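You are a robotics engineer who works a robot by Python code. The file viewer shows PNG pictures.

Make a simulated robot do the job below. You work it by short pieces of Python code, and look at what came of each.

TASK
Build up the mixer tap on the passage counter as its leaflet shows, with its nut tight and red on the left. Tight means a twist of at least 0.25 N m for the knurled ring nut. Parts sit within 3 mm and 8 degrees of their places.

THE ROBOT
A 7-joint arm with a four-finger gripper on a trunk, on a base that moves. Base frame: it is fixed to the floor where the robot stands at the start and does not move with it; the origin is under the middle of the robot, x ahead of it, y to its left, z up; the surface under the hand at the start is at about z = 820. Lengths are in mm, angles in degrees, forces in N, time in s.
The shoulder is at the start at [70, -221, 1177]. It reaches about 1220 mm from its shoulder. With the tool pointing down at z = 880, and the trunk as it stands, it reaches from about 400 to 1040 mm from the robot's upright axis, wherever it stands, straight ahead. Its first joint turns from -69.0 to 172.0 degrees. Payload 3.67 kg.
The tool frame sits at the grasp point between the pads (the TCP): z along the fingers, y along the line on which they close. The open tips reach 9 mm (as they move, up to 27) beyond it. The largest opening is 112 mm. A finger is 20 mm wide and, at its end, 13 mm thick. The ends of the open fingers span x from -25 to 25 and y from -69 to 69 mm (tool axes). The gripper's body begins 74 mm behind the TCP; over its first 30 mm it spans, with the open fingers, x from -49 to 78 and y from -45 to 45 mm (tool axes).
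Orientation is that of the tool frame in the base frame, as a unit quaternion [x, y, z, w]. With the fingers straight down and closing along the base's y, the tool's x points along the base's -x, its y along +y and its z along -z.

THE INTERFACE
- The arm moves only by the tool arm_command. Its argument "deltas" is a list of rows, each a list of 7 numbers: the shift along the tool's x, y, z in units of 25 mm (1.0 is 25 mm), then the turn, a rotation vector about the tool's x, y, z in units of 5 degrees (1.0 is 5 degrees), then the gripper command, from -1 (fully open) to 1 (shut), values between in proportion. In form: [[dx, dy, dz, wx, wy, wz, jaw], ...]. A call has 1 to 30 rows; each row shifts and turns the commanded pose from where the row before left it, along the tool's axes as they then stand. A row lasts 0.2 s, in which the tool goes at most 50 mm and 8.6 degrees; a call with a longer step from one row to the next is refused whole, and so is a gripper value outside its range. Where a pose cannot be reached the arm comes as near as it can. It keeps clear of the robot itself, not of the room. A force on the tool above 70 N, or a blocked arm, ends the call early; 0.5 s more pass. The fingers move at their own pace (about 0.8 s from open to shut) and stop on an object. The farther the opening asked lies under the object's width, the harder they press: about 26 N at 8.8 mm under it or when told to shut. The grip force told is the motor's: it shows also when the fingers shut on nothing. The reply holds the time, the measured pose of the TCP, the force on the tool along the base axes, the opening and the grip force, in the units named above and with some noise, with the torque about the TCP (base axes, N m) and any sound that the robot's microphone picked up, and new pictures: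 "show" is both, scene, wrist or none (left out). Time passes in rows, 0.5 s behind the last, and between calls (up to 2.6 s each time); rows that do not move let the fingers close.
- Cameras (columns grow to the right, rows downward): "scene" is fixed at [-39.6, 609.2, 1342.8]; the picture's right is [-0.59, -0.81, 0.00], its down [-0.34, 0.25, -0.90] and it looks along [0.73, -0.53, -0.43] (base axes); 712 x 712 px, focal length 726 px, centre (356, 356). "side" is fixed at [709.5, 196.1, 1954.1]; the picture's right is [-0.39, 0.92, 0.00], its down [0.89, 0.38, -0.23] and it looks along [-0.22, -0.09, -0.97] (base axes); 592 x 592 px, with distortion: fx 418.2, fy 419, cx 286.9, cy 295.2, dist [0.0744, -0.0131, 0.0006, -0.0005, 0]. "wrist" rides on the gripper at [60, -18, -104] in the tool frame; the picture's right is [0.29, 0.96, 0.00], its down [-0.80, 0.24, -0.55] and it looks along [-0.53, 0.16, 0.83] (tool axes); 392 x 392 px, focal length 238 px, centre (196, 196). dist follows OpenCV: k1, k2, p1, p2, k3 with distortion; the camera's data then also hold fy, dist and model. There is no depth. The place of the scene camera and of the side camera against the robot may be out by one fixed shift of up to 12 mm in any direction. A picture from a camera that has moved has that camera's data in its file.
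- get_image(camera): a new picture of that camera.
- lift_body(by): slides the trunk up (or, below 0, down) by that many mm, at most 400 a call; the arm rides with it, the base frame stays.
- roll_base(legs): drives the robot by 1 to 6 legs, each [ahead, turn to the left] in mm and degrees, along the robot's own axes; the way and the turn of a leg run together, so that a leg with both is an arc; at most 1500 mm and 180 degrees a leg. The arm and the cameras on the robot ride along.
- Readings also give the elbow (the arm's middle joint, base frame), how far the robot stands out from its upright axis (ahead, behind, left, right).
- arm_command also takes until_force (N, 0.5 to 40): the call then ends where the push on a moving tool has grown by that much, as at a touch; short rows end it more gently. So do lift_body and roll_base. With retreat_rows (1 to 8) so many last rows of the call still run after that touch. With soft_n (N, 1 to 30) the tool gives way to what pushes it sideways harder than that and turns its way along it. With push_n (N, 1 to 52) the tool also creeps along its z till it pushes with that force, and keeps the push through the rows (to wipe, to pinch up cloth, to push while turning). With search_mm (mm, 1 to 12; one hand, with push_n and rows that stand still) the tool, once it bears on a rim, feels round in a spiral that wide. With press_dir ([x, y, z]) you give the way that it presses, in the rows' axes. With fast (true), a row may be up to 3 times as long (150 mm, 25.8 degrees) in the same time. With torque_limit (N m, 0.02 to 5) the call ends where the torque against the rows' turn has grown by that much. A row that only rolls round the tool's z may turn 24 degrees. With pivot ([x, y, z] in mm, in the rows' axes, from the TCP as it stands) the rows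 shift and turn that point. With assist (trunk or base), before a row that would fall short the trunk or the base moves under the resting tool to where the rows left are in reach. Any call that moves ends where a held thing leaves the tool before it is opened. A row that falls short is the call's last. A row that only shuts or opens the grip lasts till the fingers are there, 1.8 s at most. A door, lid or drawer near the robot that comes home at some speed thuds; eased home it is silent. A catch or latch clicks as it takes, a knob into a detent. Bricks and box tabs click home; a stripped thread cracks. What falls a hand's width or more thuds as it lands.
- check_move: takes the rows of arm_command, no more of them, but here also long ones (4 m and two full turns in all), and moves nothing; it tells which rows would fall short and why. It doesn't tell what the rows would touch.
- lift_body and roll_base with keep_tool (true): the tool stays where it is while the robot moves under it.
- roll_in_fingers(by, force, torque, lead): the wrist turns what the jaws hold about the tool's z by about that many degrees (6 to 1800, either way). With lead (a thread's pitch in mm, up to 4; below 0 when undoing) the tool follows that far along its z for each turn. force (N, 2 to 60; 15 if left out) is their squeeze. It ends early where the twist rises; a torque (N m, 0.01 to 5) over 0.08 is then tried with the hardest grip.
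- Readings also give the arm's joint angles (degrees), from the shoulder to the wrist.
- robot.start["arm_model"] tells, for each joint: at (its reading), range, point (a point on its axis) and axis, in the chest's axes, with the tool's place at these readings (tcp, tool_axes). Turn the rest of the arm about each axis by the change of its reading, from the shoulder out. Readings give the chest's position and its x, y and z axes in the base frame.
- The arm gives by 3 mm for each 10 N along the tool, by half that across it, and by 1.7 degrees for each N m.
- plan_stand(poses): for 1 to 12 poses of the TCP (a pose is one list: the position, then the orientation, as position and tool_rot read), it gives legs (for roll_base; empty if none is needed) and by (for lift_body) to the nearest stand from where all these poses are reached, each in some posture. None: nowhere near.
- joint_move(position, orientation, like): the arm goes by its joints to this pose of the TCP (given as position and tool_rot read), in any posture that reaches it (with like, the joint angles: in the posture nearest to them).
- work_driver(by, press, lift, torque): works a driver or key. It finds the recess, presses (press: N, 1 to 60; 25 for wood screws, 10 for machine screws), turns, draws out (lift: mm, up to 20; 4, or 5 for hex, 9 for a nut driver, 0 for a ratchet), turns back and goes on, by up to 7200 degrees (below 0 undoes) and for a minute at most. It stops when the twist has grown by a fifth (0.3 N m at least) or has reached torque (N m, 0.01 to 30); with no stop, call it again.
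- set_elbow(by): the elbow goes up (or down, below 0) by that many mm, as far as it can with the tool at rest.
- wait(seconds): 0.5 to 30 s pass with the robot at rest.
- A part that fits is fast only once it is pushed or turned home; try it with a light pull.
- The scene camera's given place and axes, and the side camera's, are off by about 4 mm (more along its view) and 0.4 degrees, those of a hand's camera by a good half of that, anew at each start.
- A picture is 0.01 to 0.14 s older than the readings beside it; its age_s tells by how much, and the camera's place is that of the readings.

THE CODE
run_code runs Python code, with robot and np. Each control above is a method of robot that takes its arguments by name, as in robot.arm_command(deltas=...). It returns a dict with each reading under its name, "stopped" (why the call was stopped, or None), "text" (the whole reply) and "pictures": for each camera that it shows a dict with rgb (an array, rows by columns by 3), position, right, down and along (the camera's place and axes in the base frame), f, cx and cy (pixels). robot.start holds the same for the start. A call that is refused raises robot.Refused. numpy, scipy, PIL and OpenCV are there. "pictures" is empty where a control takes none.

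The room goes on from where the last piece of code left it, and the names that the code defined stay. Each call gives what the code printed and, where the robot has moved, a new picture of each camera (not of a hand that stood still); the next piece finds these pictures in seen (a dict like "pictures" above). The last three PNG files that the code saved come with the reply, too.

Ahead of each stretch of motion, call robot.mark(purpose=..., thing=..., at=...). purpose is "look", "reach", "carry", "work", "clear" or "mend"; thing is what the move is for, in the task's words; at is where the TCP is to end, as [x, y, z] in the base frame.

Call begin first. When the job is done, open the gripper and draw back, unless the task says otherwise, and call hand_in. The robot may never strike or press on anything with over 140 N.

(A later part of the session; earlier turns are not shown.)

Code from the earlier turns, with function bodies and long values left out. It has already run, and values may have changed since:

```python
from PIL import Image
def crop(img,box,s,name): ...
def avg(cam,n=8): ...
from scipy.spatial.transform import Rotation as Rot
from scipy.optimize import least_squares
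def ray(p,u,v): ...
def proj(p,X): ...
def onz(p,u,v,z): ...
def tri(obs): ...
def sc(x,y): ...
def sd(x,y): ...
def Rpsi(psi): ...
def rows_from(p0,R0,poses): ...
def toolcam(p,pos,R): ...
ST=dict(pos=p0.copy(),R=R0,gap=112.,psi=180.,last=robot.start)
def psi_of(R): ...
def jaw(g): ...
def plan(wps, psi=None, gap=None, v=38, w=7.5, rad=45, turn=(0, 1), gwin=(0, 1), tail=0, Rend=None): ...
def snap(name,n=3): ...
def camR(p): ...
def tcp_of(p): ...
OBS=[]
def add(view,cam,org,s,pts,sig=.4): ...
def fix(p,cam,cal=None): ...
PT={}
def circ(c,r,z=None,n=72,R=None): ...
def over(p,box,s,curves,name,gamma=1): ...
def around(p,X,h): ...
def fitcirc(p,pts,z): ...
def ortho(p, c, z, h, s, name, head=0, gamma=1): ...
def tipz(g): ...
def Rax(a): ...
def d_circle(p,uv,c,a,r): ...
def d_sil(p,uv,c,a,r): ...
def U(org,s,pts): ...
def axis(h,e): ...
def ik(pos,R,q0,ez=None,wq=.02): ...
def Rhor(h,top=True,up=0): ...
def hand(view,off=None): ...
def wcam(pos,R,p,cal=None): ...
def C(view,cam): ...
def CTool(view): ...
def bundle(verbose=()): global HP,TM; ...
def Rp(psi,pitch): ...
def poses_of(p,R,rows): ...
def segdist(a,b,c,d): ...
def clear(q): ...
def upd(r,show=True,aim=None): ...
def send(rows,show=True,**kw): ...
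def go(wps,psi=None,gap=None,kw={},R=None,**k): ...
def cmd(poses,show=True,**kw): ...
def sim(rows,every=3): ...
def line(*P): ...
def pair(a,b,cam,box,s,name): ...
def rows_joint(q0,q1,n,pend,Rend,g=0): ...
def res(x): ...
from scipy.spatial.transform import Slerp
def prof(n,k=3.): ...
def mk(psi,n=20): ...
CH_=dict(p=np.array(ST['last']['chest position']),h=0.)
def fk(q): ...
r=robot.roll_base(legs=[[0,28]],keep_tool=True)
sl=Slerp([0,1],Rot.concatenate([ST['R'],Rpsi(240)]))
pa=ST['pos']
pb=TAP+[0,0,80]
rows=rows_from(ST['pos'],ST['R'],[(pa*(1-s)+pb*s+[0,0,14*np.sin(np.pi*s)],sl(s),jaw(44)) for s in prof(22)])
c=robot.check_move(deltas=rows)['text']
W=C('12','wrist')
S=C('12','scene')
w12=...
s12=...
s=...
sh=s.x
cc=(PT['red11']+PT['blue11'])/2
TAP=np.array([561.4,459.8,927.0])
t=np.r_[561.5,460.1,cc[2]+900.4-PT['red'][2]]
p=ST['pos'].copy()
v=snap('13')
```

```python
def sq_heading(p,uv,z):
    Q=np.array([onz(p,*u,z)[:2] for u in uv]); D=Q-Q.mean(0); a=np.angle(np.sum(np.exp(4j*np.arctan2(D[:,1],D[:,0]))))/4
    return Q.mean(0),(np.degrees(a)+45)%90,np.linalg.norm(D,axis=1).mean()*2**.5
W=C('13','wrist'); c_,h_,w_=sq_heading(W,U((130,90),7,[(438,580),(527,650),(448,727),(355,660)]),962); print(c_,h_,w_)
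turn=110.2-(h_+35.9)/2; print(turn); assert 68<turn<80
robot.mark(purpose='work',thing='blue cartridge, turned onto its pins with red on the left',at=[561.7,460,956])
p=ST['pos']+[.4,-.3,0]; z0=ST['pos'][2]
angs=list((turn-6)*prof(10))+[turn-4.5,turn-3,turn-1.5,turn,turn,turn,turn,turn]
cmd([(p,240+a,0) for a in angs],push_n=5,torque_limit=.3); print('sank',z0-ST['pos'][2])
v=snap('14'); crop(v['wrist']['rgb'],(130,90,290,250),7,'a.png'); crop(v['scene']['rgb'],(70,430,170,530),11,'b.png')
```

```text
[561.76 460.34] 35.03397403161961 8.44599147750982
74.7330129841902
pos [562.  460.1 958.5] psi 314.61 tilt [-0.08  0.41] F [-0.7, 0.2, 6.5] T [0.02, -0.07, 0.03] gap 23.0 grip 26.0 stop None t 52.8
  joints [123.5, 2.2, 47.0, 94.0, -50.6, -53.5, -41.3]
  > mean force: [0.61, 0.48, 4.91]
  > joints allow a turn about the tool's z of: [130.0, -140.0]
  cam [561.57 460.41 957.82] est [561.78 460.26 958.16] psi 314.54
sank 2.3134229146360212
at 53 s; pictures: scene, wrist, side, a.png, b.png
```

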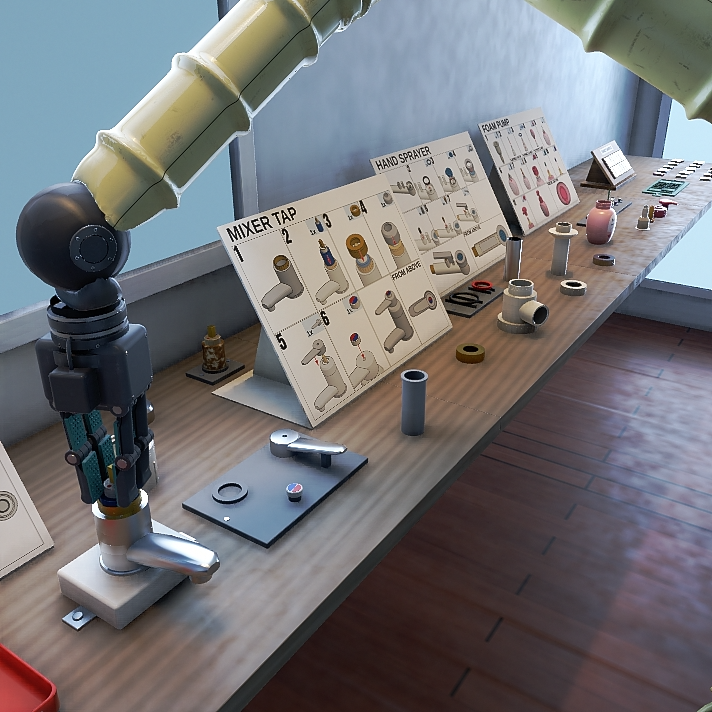

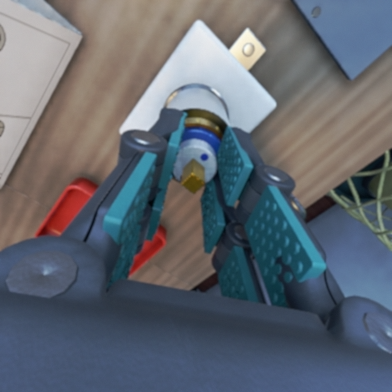

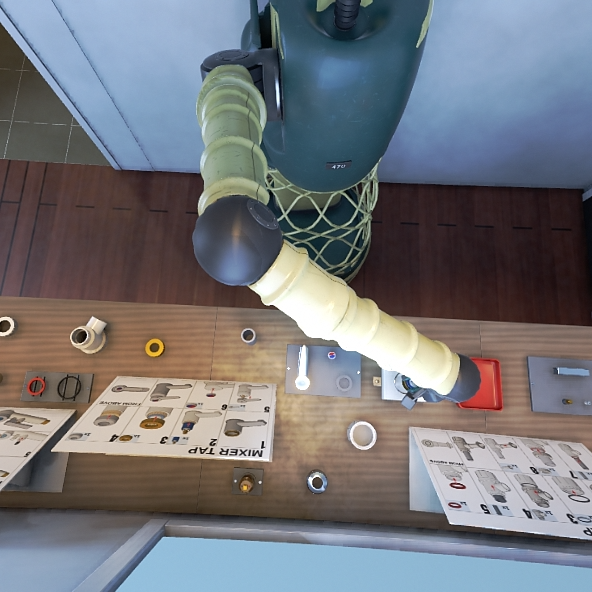

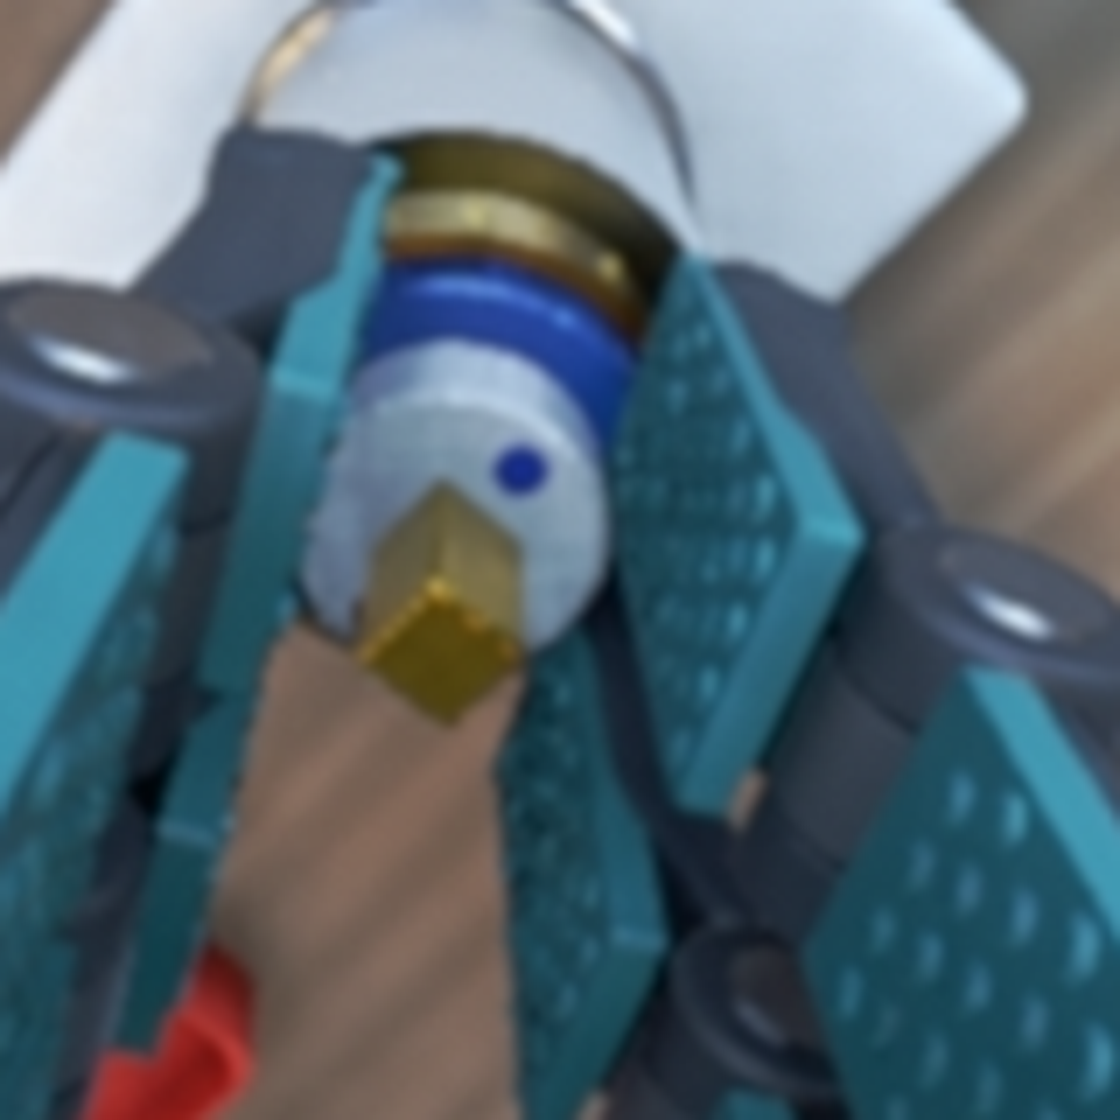

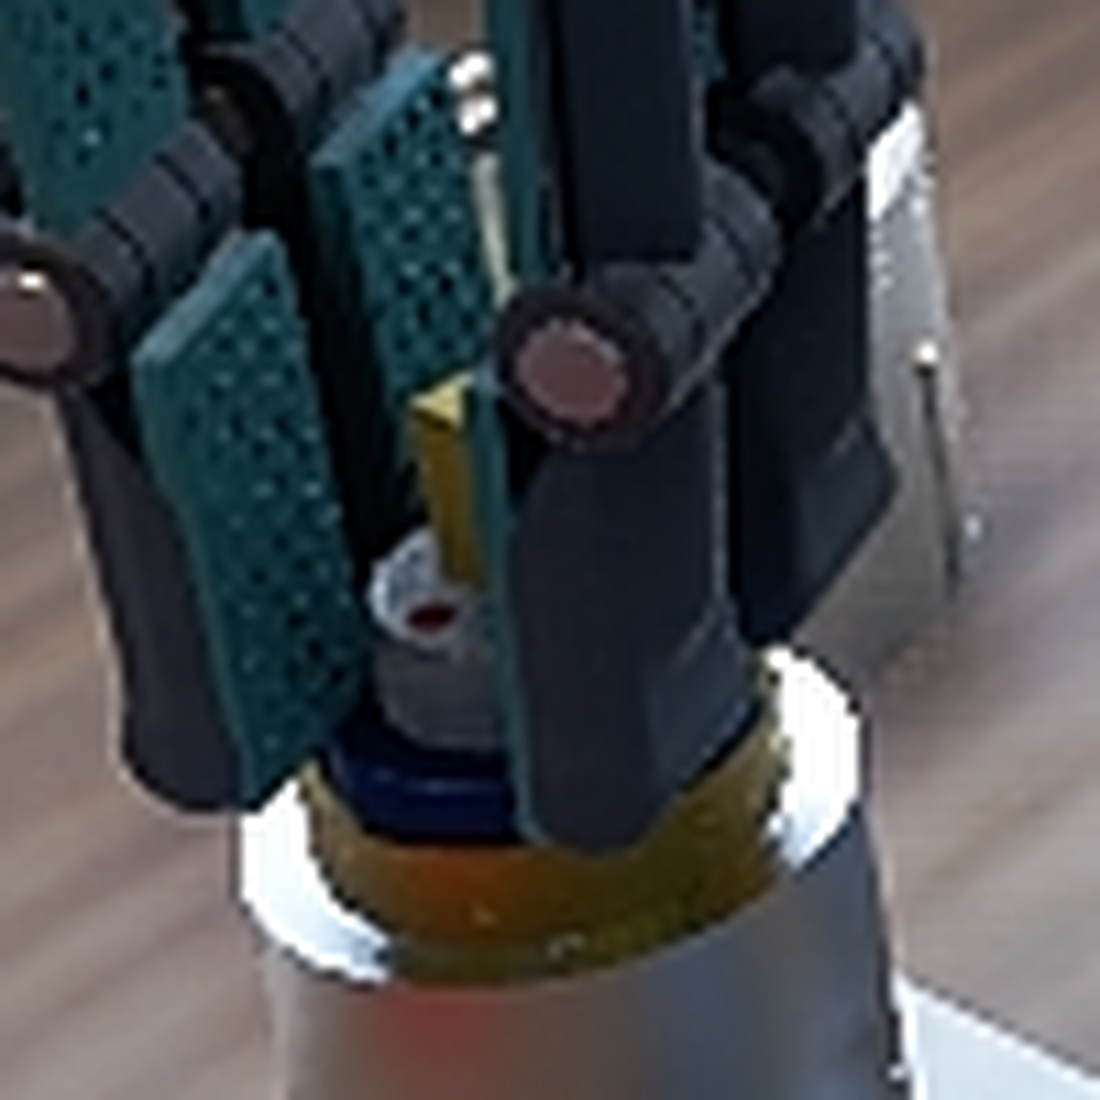

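```python
S=C('14','scene')
def z_at(p,uv,xy):
    o,d=ray(p,*uv); t=(np.array(xy[:2])-o[:2])@d[:2]/(d[:2]@d[:2]); return o+t*d
print('red now',z_at(S,U((70,430),11,[(432,617)])[0],np.array([561.6,460.2,0])+8.5*axis(110,0)),'before',PT['red11'],PT['blue11'])
for k in ('13','14'):
    W=C(k,'wrist'); print(hand(k)[0])
ims=[over(C(k,'scene'),(90,455,150,525),11,[circ([561.6,460.2,z],13),circ([561.6,460.2,z-10],13),circ([561.6,460.2,z-10],17.5)],None,.6) for k,z in (('11',944.2),('14',944.2))]
Image.fromarray(np.hstack([np.array(i) for i in ims])).save('a.png')
ortho(C('0','side'),TAP,890,25,18,'b.png',20.2)
```

```text
red now [558.55 467.56 942.04] before [568.52 465.7  944.04] [554.78 455.77 944.32]
[561.36 460.44 961.14]
[561.57 460.41 957.82]
at 53 s; pictures: a.png, b.png
```

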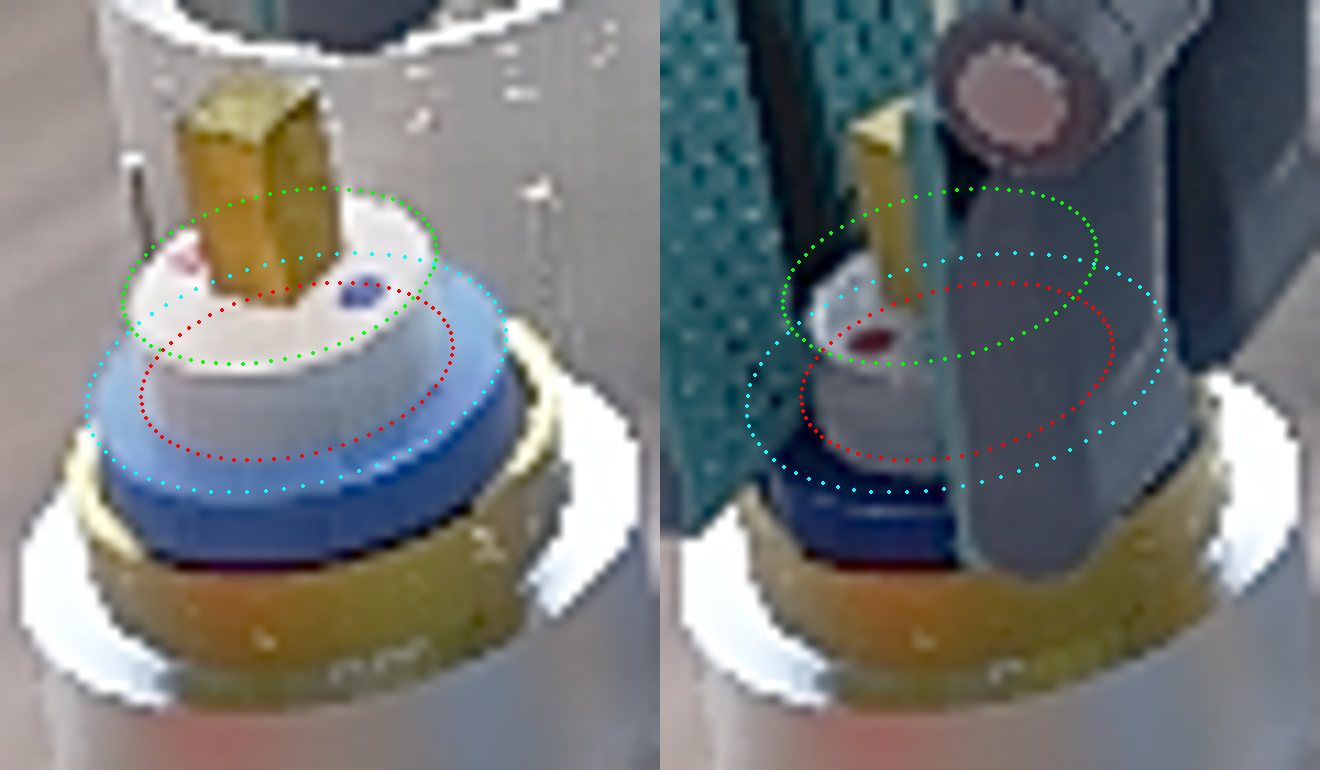

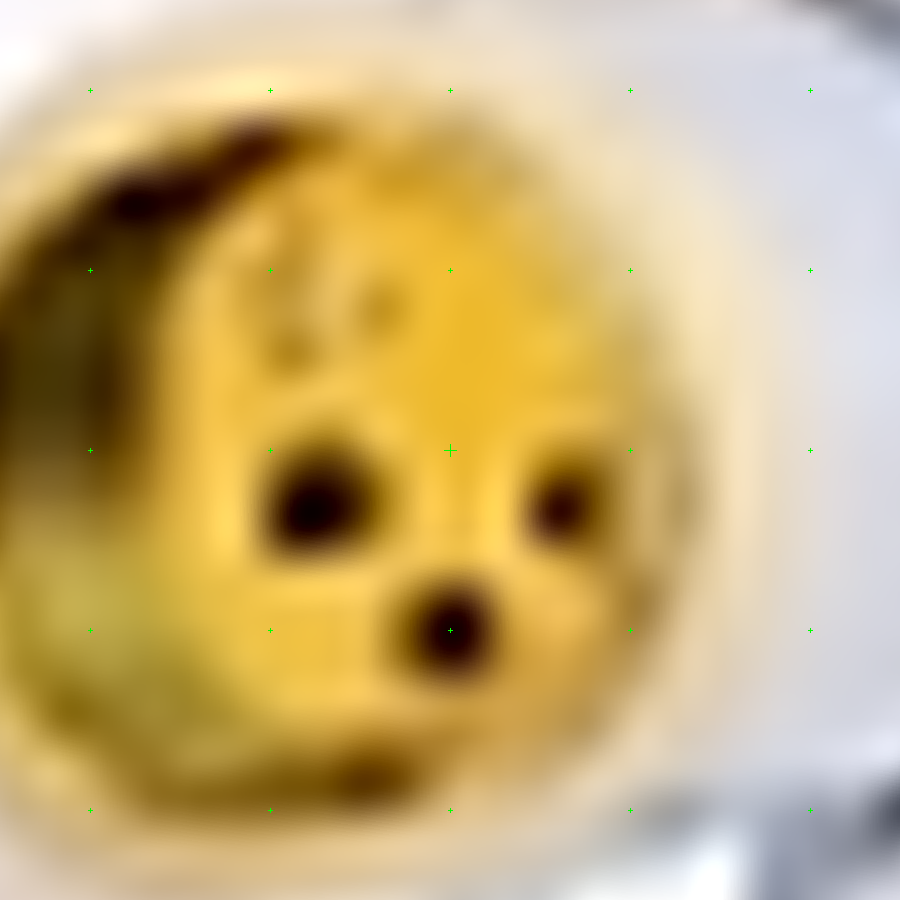

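```python
z0=ST['pos'][2]
send([[0]*6+[1]]*7,push_n=16); print('sank',z0-ST['pos'][2])
v=snap('15'); pair('14','15','scene',(90,455,150,525),11,'a.png'); pair('14','15','wrist',(160,95,240,200),8,'b.png')
```

```text
pos [561.  459.1 958.3] psi 314.61 tilt [0.24 0.27] F [-0.7, -1.3, 16.9] T [-0.04, -0.1, -0.01] gap 23.0 grip 26.0 stop None t 54.4
  joints [123.6, 2.0, 46.8, 94.1, -50.7, -53.2, -41.1]
  > mean force: [-0.65, -0.78, 13.85]
  > joints allow a turn about the tool's z of: [130.0, -140.0]
  cam [560.27 458.64 957.02] est [560.63 458.87 957.66] psi 314.57
sank 0.49935040093509997
at 54 s; pictures: scene, wrist, side, a.png, b.png
```

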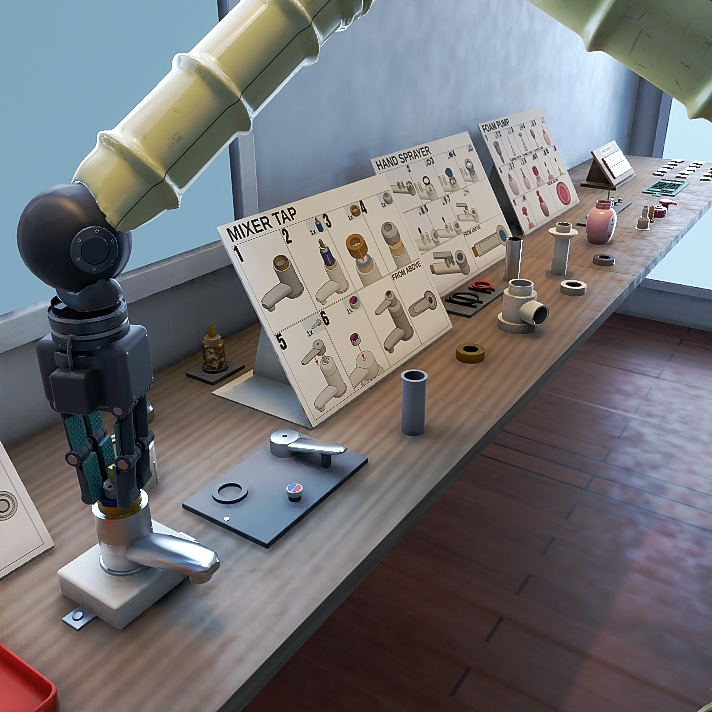

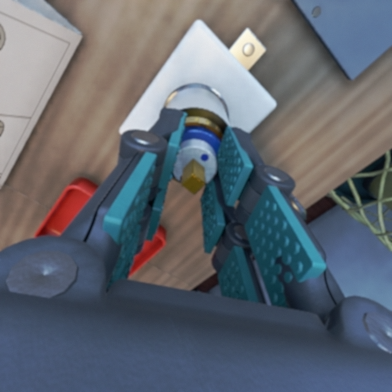

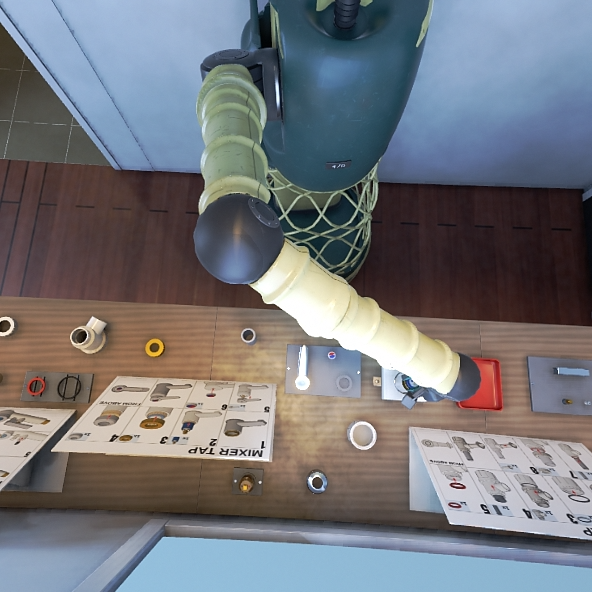

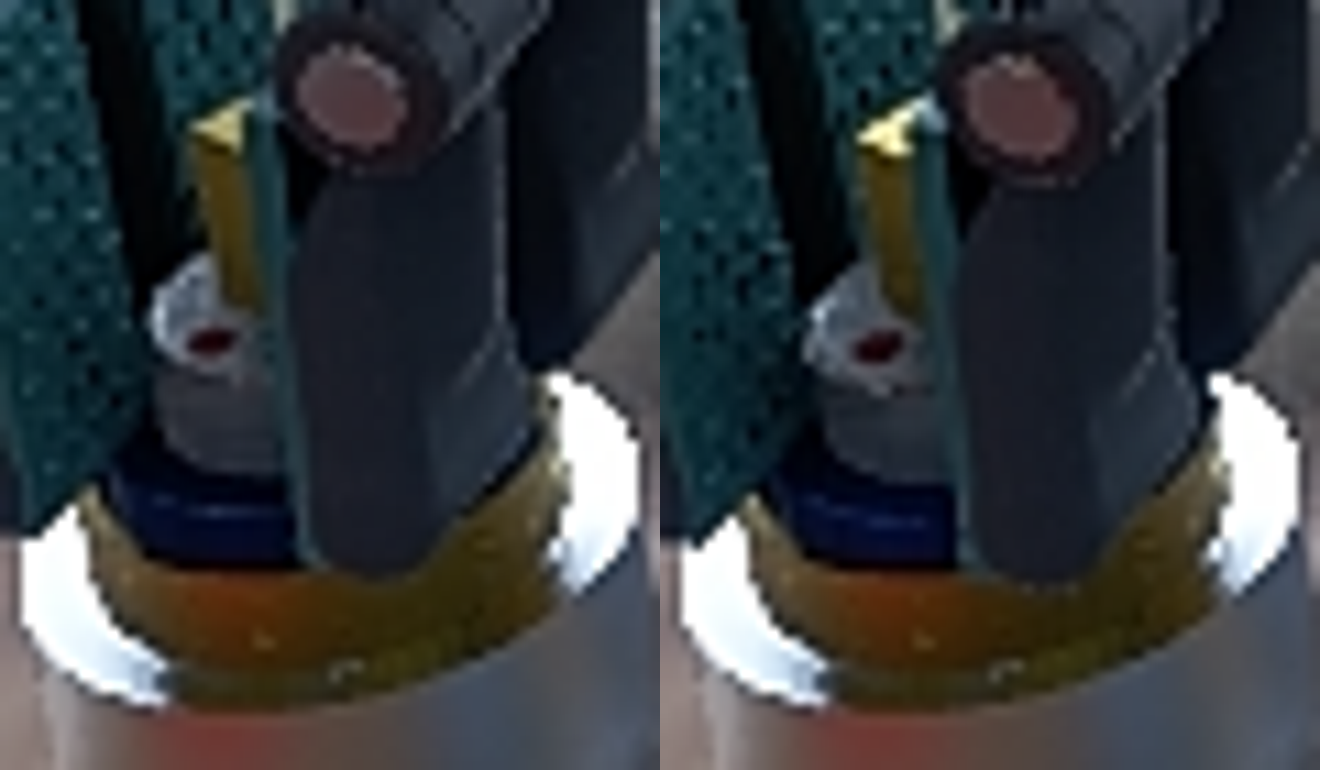

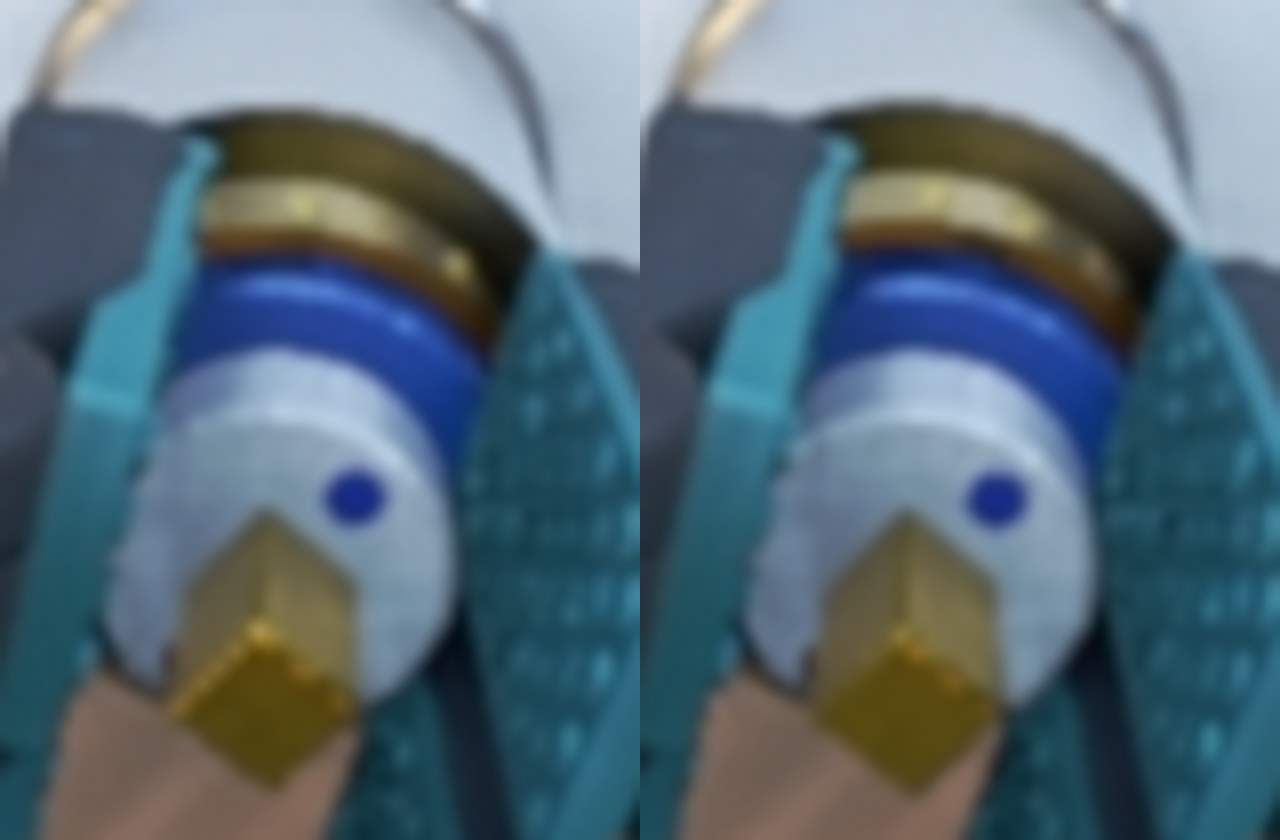

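```python
ps0=ST['psi']
send([[0]*6+[1]]*2+[[0,0,0,0,0,.25,1]]*8,push_n=8,torque_limit=.12); print('turned',ST['psi']-ps0)
v=snap('16'); pair('15','16','scene',(90,455,150,525),11,'a.png'); pair('15','16','wrist',(160,95,240,200),8,'b.png')
```

```text
pos [562.2 460.6 958.4] psi 309.07 tilt [0.2  0.41] F [0.6, 0.7, 0.5] T [0.01, -0.02, 0.07] gap 23.0 grip 25.6 stop stopped in row 8: the torque grew by the amount asked; the commanded pose is now the measured one t 56.8
  joints [124.5, 1.3, 45.8, 94.2, -49.2, -52.3, -36.4]
  > joints allow a turn about the tool's z of: [120.0, -150.0]
  > stopped in row 8: the torque grew by the amount asked; the commanded pose is now the measured one
  cam [561.77 461.25 956.36] est [561.99 460.92 957.38] psi 309.04
turned -5.536704788565146
at 57 s; pictures: scene, wrist, side, a.png, b.png
```

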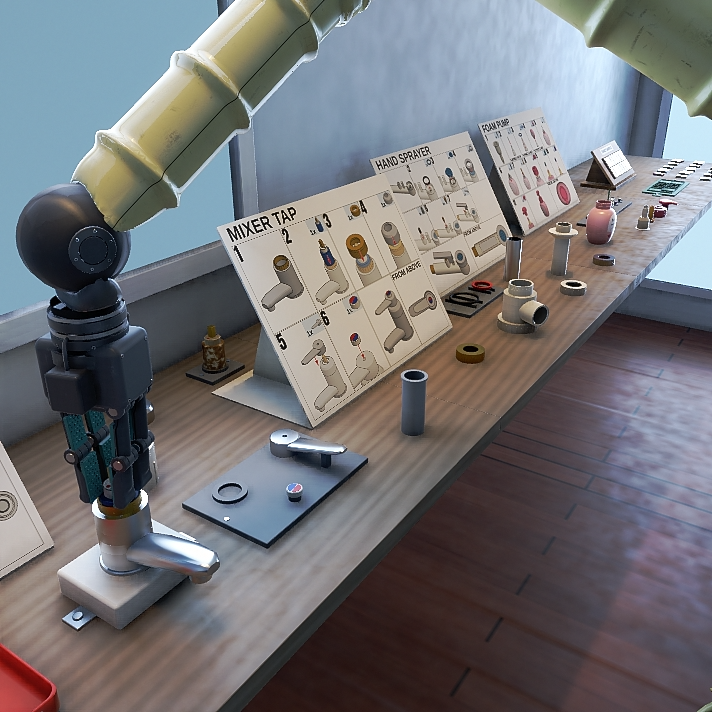

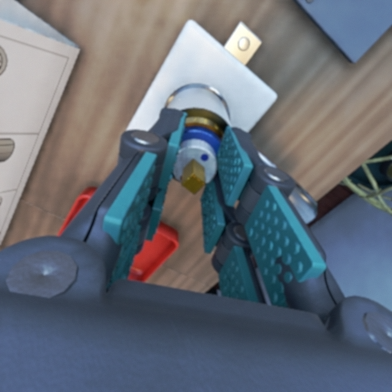

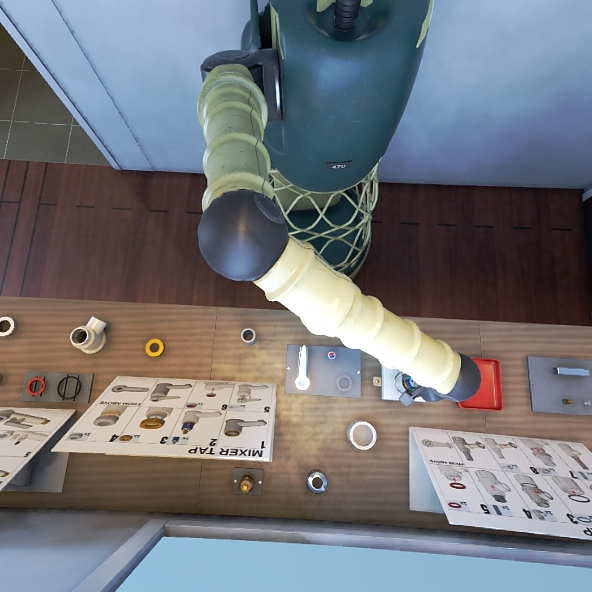

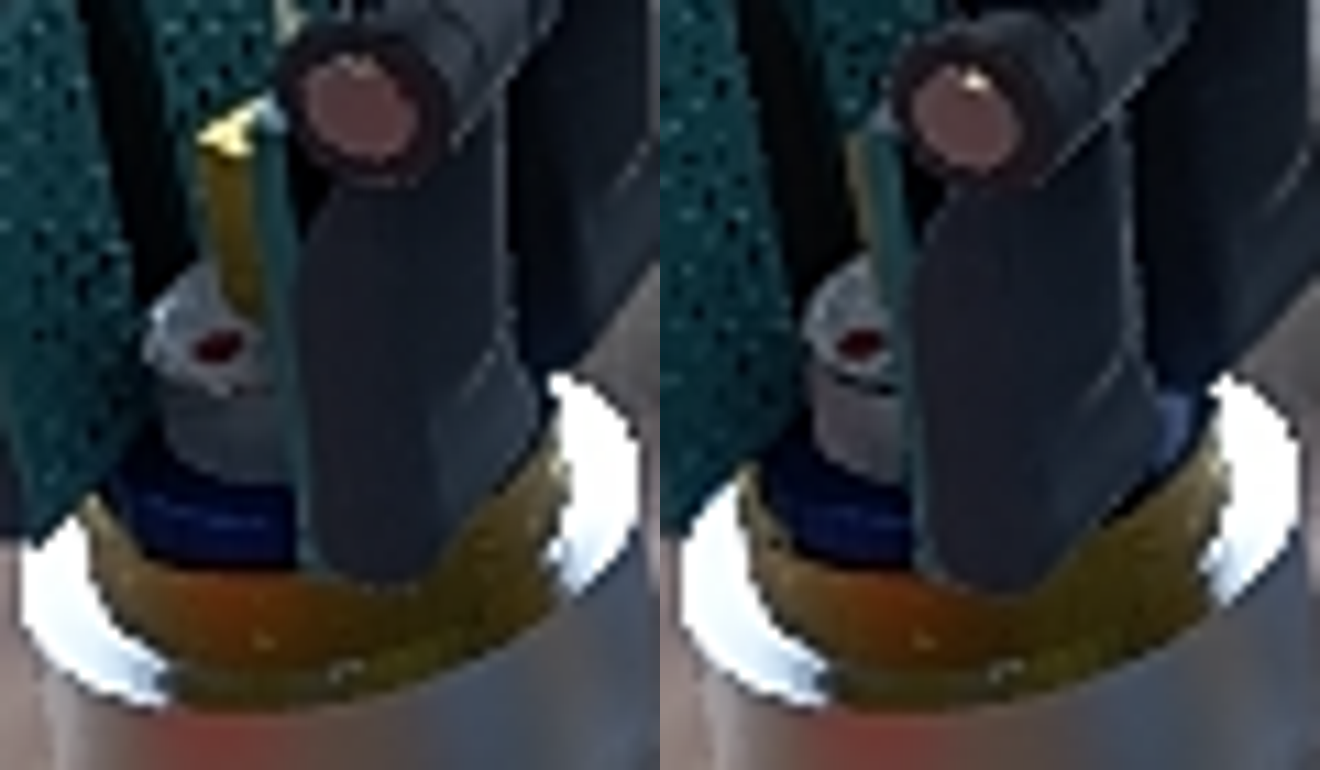

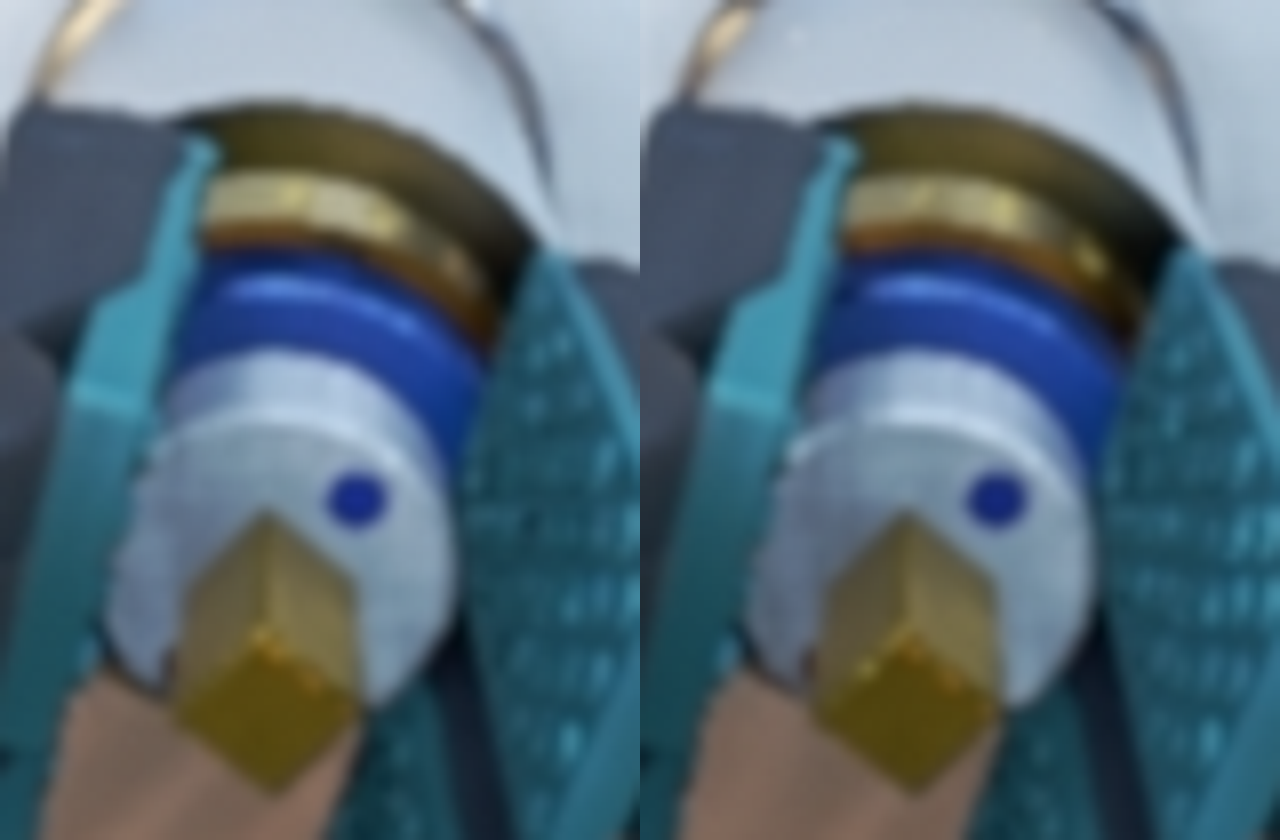

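```python
send([[0,0,0,0,0,-.36,1]]*3+[[0]*6+[1]]*2,push_n=6)
v=snap('17')
robot.mark(purpose='clear',thing='blue cartridge',at=[561,460,1005])
p=ST['pos'].copy(); R=ST['R']
rows0=rows_from(p,R,[(p+[0,0,1],R,jaw(38)),(p+[0,0,1.5],R,jaw(38))])
ST['pos']=p+[0,0,1.5]; ST['gap']=38
print(PT['nut']); N=PT['nut']
rows1,psi,gap=plan([[561.5,460,1035],[650,30,1010],[N[0],N[1],945],[N[0],N[1],893]],psi=280,gap=64,v=42,turn=(.1,.9),gwin=(.3,.8)); ST['pos']=p
rows=rows0+rows1; print(len(rows)); sim(rows); c=robot.check_move(deltas=rows)['text']; print(c); assert c.startswith('every') and len(rows)<=30
robot.mark(purpose='reach',thing='knurled ring nut',at=[float(N[0]),float(N[1]),850])
ST['psi']=psi; send(rows)
v=snap('18'); crop(v['wrist']['rgb'],(130,70,270,210),8,'a.png'); crop(v['scene']['rgb'],(430,280,520,380),11,'b.png'); pair('11','18','scene',(90,455,150,525),11,'c.png')
```

```text
pos [562.3 460.5 958.4] psi 314.46 tilt [0.39 0.33] F [0.0, 0.1, 8.5] T [-0.07, 0.0, -0.03] gap 23.0 grip 26.2 stop None t 58.0
  joints [123.9, 1.8, 46.5, 94.1, -50.3, -53.0, -41.1]
  > mean force: [-0.53, 0.26, 6.23]
  > joints allow a turn about the tool's z of: [130.0, -140.0]
  cam [561.   459.22 957.85] est [561.65 459.86 958.12] psi 314.39
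[ 736.2  -181.59  839.11]
24
[562. 460. 966.] [125.   2.  47.  94. -50. -54. -41.] 0.0 [ 553.   56. 1452.] leaflet 344 pipe 425
[ 570.  417. 1032.] [130.   7.  48.  99. -48. -57. -42.] 0.0 [ 549.   -1. 1493.] leaflet 316 pipe 398
[ 595.  297. 1026.] [136.  17.  41. 111. -51. -53. -38.] 0.0 [ 556.  -99. 1519.] leaflet 219 pipe 281
[ 620.  177. 1019.] [142.  27.  32. 120. -55. -50. -35.] 0.0 [ 550. -202. 1529.] leaflet 159 pipe 174
[ 645.   57. 1011.] [149.  37.  21. 125. -60. -50. -35.] 0.0 [ 528. -310. 1523.] leaflet 165 pipe 109
[685. -56. 984.] [155.  46.   8. 125. -65. -51. -38.] 0.0 [ 508. -399. 1493.] leaflet 151 pipe 143
[ 729. -164.  947.] [160.  53.  -4. 120. -68. -52. -44.] 0.0 [ 487. -466. 1456.] leaflet 133 pipe 239
[ 736. -182.  893.] [155.  55.  -5. 119. -72. -48. -43.] 0.0 [ 508. -465. 1430.] leaflet 128 pipe 254
every row is in reach
pos [ 735.4 -181.   888.6] psi 279.98 tilt [0. 0.] F [0.0, 0.2, -0.2] T [-0.01, 0.04, 0.01] gap 63.4 grip 0.0 stop None t 63.9
  joints [155.0, 55.6, -4.6, 118.8, -73.1, -48.0, -42.9]
  > joints allow a turn about the tool's z of: [330.0, -130.0]
  cam [ 736.12 -180.77  889.41] est [ 735.76 -180.88  889.01] psi 279.99
at 64 s; pictures: scene, wrist, side, a.png, b.png, c.png
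```

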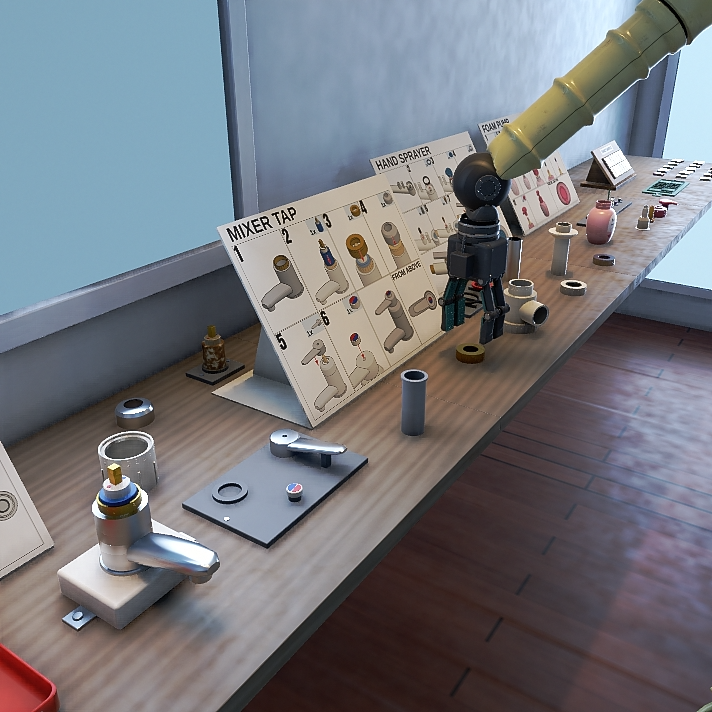

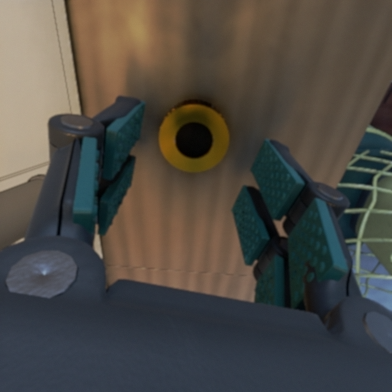

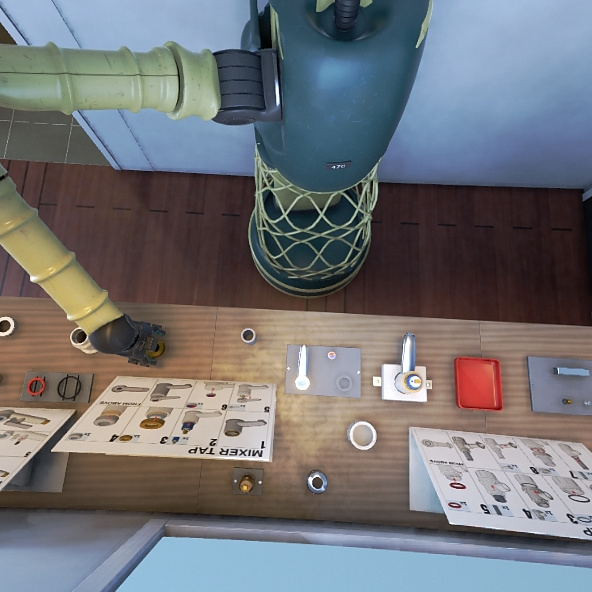

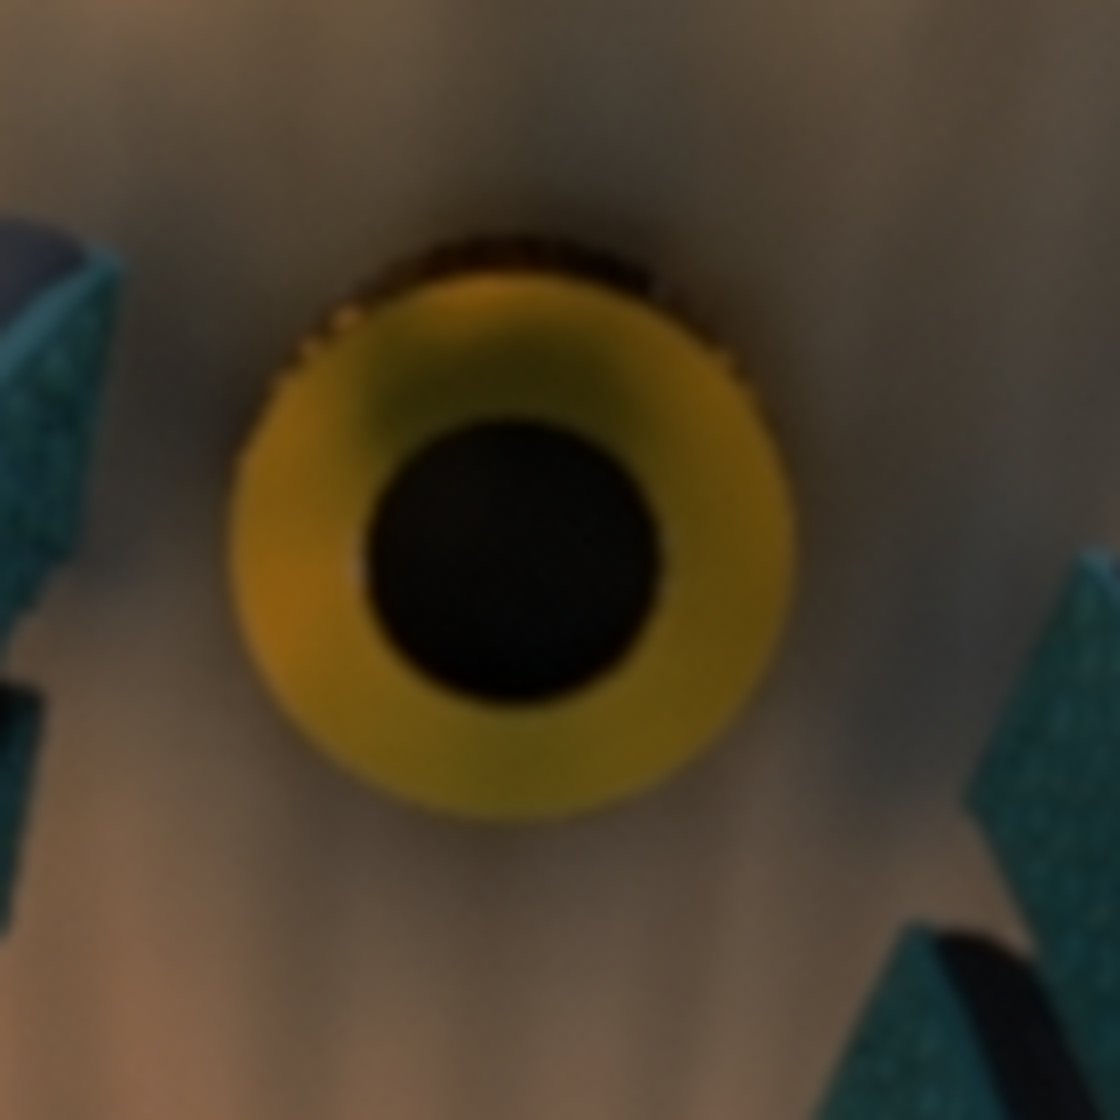

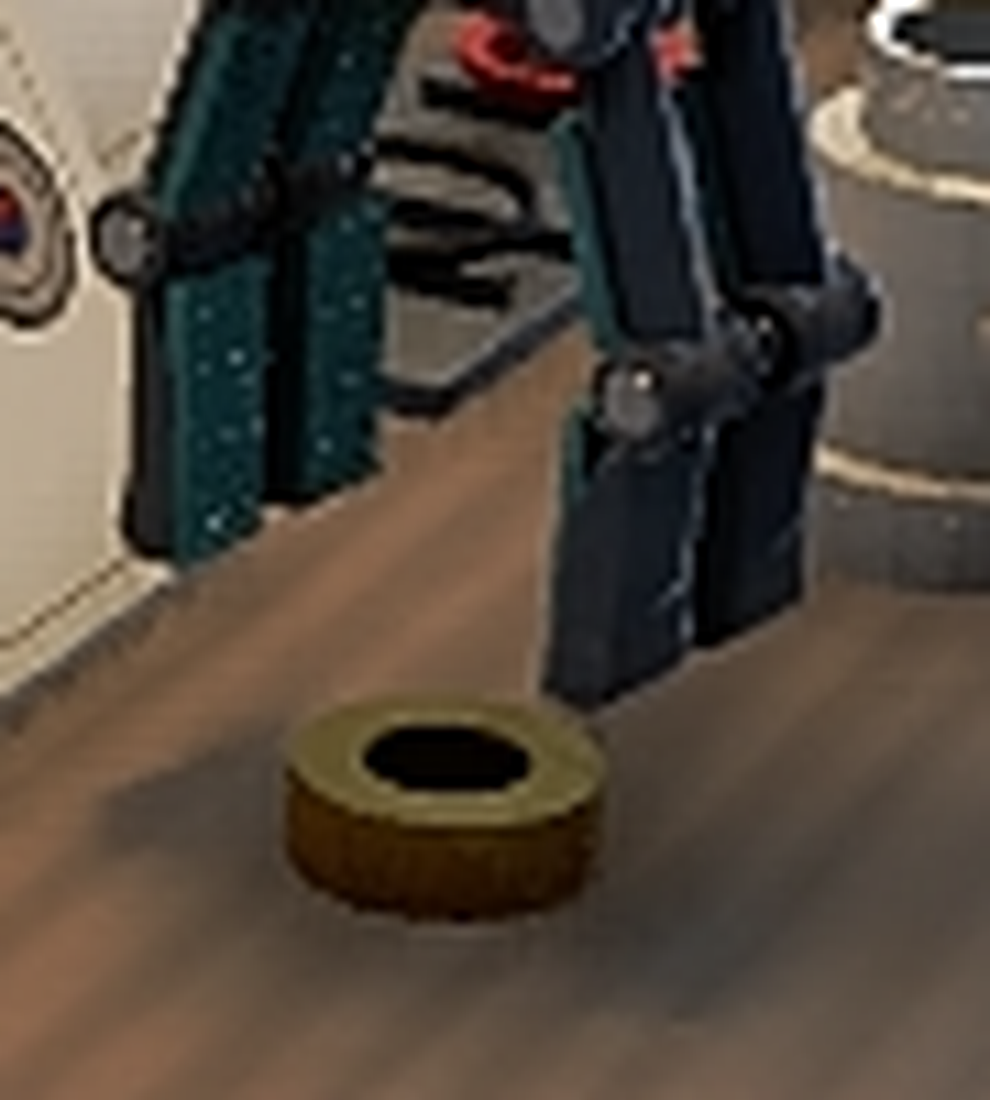

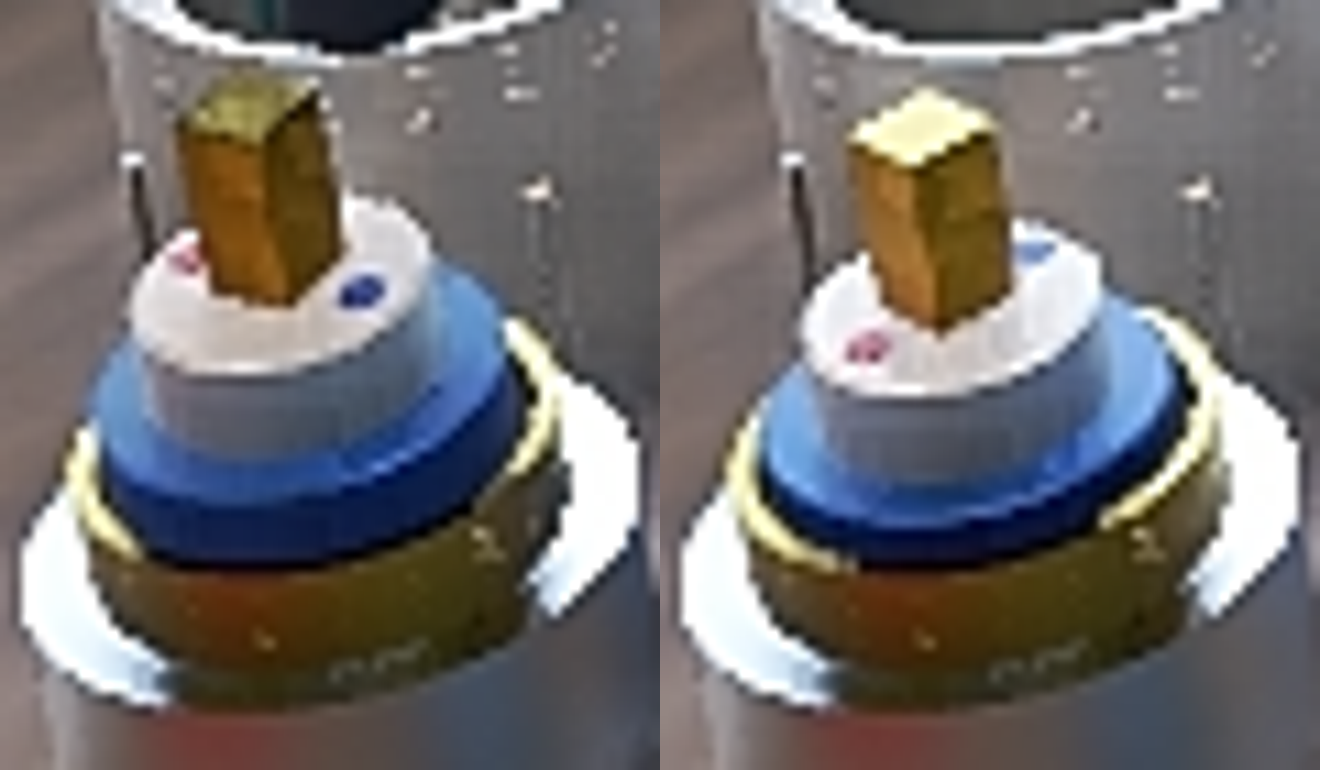

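```python
add('18','wrist',(130,70),8,dict(nut=(514,569)),.3)
add('18','wrist',(130,70),8,{('tip',2,-1):(128,265),('tip',-1,-1):(47,690),('tip',2,1):(1080,548),('tip',1,1):(960,800),('tip',-1,1):(905,921)},.7)
add('18','scene',(430,280),11,{('kn',-1,-1):(122,242),('kn',-1,1):(632,402),('tip',-2,-1):(187,572),('tip',2,-1):(384,470)},.5)
add('18','scene',(90-60,455),11,dict(red18=(869,347),blue18=(1032,252),stem18=(924,127)))
bundle(('nut',))
W=C('18','wrist');S=C('18','scene')
wi=U((130,70),8,[(512,417),(410,455),(366,560),(405,662),(513,709),(620,665),(662,560),(618,460)]); wo=U((130,70),8,[(510,272),(310,360),(228,550),(300,735),(513,821),(720,740),(797,550),(715,360)])
si=U((440,330),14,[(320,265),(428,221),(538,268),(430,308)]); so=U((440,330),14,[(226,268),(430,182),(630,272),(430,352)]); sbm=U((440,330),14,[(260,420),(340,460),(440,470),(540,452),(600,420)]); wbm=U((130,70),8,[(510,234),(420,252),(610,254)])
up=np.array([0,0,1.])
s=least_squares(lambda x:[*[d_circle(W,u,x[:3],up,x[3]) for u in wi],*[d_circle(W,u,x[:3],up,x[4]) for u in wo],*[d_circle(S,u,x[:3],up,x[3]) for u in si],*[d_circle(S,u,x[:3],up,x[4]) for u in so],*[d_circle(S,u,x[:3]-up*x[5],up,x[4]) for u in sbm],*[d_circle(W,u,x[:3]-up*x[5],up,x[4]) for u in wbm]],[*PT['nut'],13,24,15]); print(s.x,np.std(s.fun)); NUT=s.x
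print(hand('18')[0],ST['pos'])
for n in ('red18','blue18','stem18'):
    o=[o for o in OBS if o[2]==n][0]; print(n,z_at(S,o[3:5],TAP+dict(red18=8.5,blue18=-8.5,stem18=0)[n]*axis(110.2,0)))
```

```text
rms 0.71 {'scene': array([-0.09, -3.56, -0.06, -0.22, -0.49,  0.17]), 'side': array([-8.69, -7.92, -6.73, -0.55,  0.18,  0.07]), 'wrist': array([ 0.92,  1.12,  4.77, -0.01, -0.01,  0.17])}
hand [  5.37  24.53   0.58  45.07  25.58  13.41  48.7   25.91  28.44 -79.91  24.26  55.46]
{'0': array([ 0.25,  0.05, -0.69]), '1': array([ 0.4 ,  0.3 , -0.01]), '11': array([ 0.93, -0.04, -0.54]), '12': array([0.16, 0.19, 0.11]), '18': array([-0.12,  0.07,  0.61]), '2': array([-0.02, -1.19,  0.43]), '3': array([-0.6 , -1.12, -0.38]), '5': array([-0.84,  0.64,  0.36]), '6': array([-0.27,  0.27, -0.06]), '9': array([0.12, 0.58, 0.01])}
nut [ 736.78 -182.13  838.05] [0.65 0.64 1.13]
big [(('0', 'wrist', ('top', 1, 1)), array([-2.8,  1.2])), (('1', 'wrist', ('top', 1, 1)), array([-3.3, -0.8])), (('1', 'wrist', ('top', -2, 1)), array([-3.2,  0.1])), (('1', 'wrist', ('kn', 1, 1)), array([ 0.7, -4.3])), (('2', 'wrist', ('top', -2, 1)), array([-3. ,  0.4]))]
[ 736.84 -181.96  838.12   12.56   23.65   14.57] 0.2760267828896649
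[ 736.01 -180.7   890.02] [ 735.76 -180.88  889.01]
red18 [558.51 467.96 941.65]
blue18 [564.29 451.64 941.43]
stem18 [561.33 459.53 959.26]
at 64 s; pictures: none, as the robot has not moved
```

```python
ST['pos']=np.array([736.0,-180.9,890.2]); t=np.array([NUT[0],NUT[1],849.2]); p=ST['pos'].copy()
cmd([(p+(t-p)*s,280,64 if s<.5 else 57) for s in prof(7)]+[(t,280,57),(t,280,0),(t,280,0),(t,280,0)])
v=snap('19'); crop(v['wrist']['rgb'],(120,80,280,240),7,'a.png'); crop(v['scene']['rgb'],(430,290,520,390),11,'b.png')
```

```text
pos [ 735.3 -181.6  849.1] psi 280.14 tilt [-0.32 -0.03] F [0.0, -0.2, -0.1] T [0.0, 0.01, 0.0] gap 45.2 grip 25.8 stop None t 66.5
  joints [149.2, 55.9, -3.4, 117.8, -75.8, -44.5, -41.4]
  > mean force: [-0.09, 0.22, -0.09]
  > joints allow a turn about the tool's z of: [330.0, -130.0]
  cam [ 737.69 -182.52  848.51] est [ 736.7  -182.    849.04] psi 280.03
at 67 s; pictures: scene, wrist, side, a.png, b.png
```

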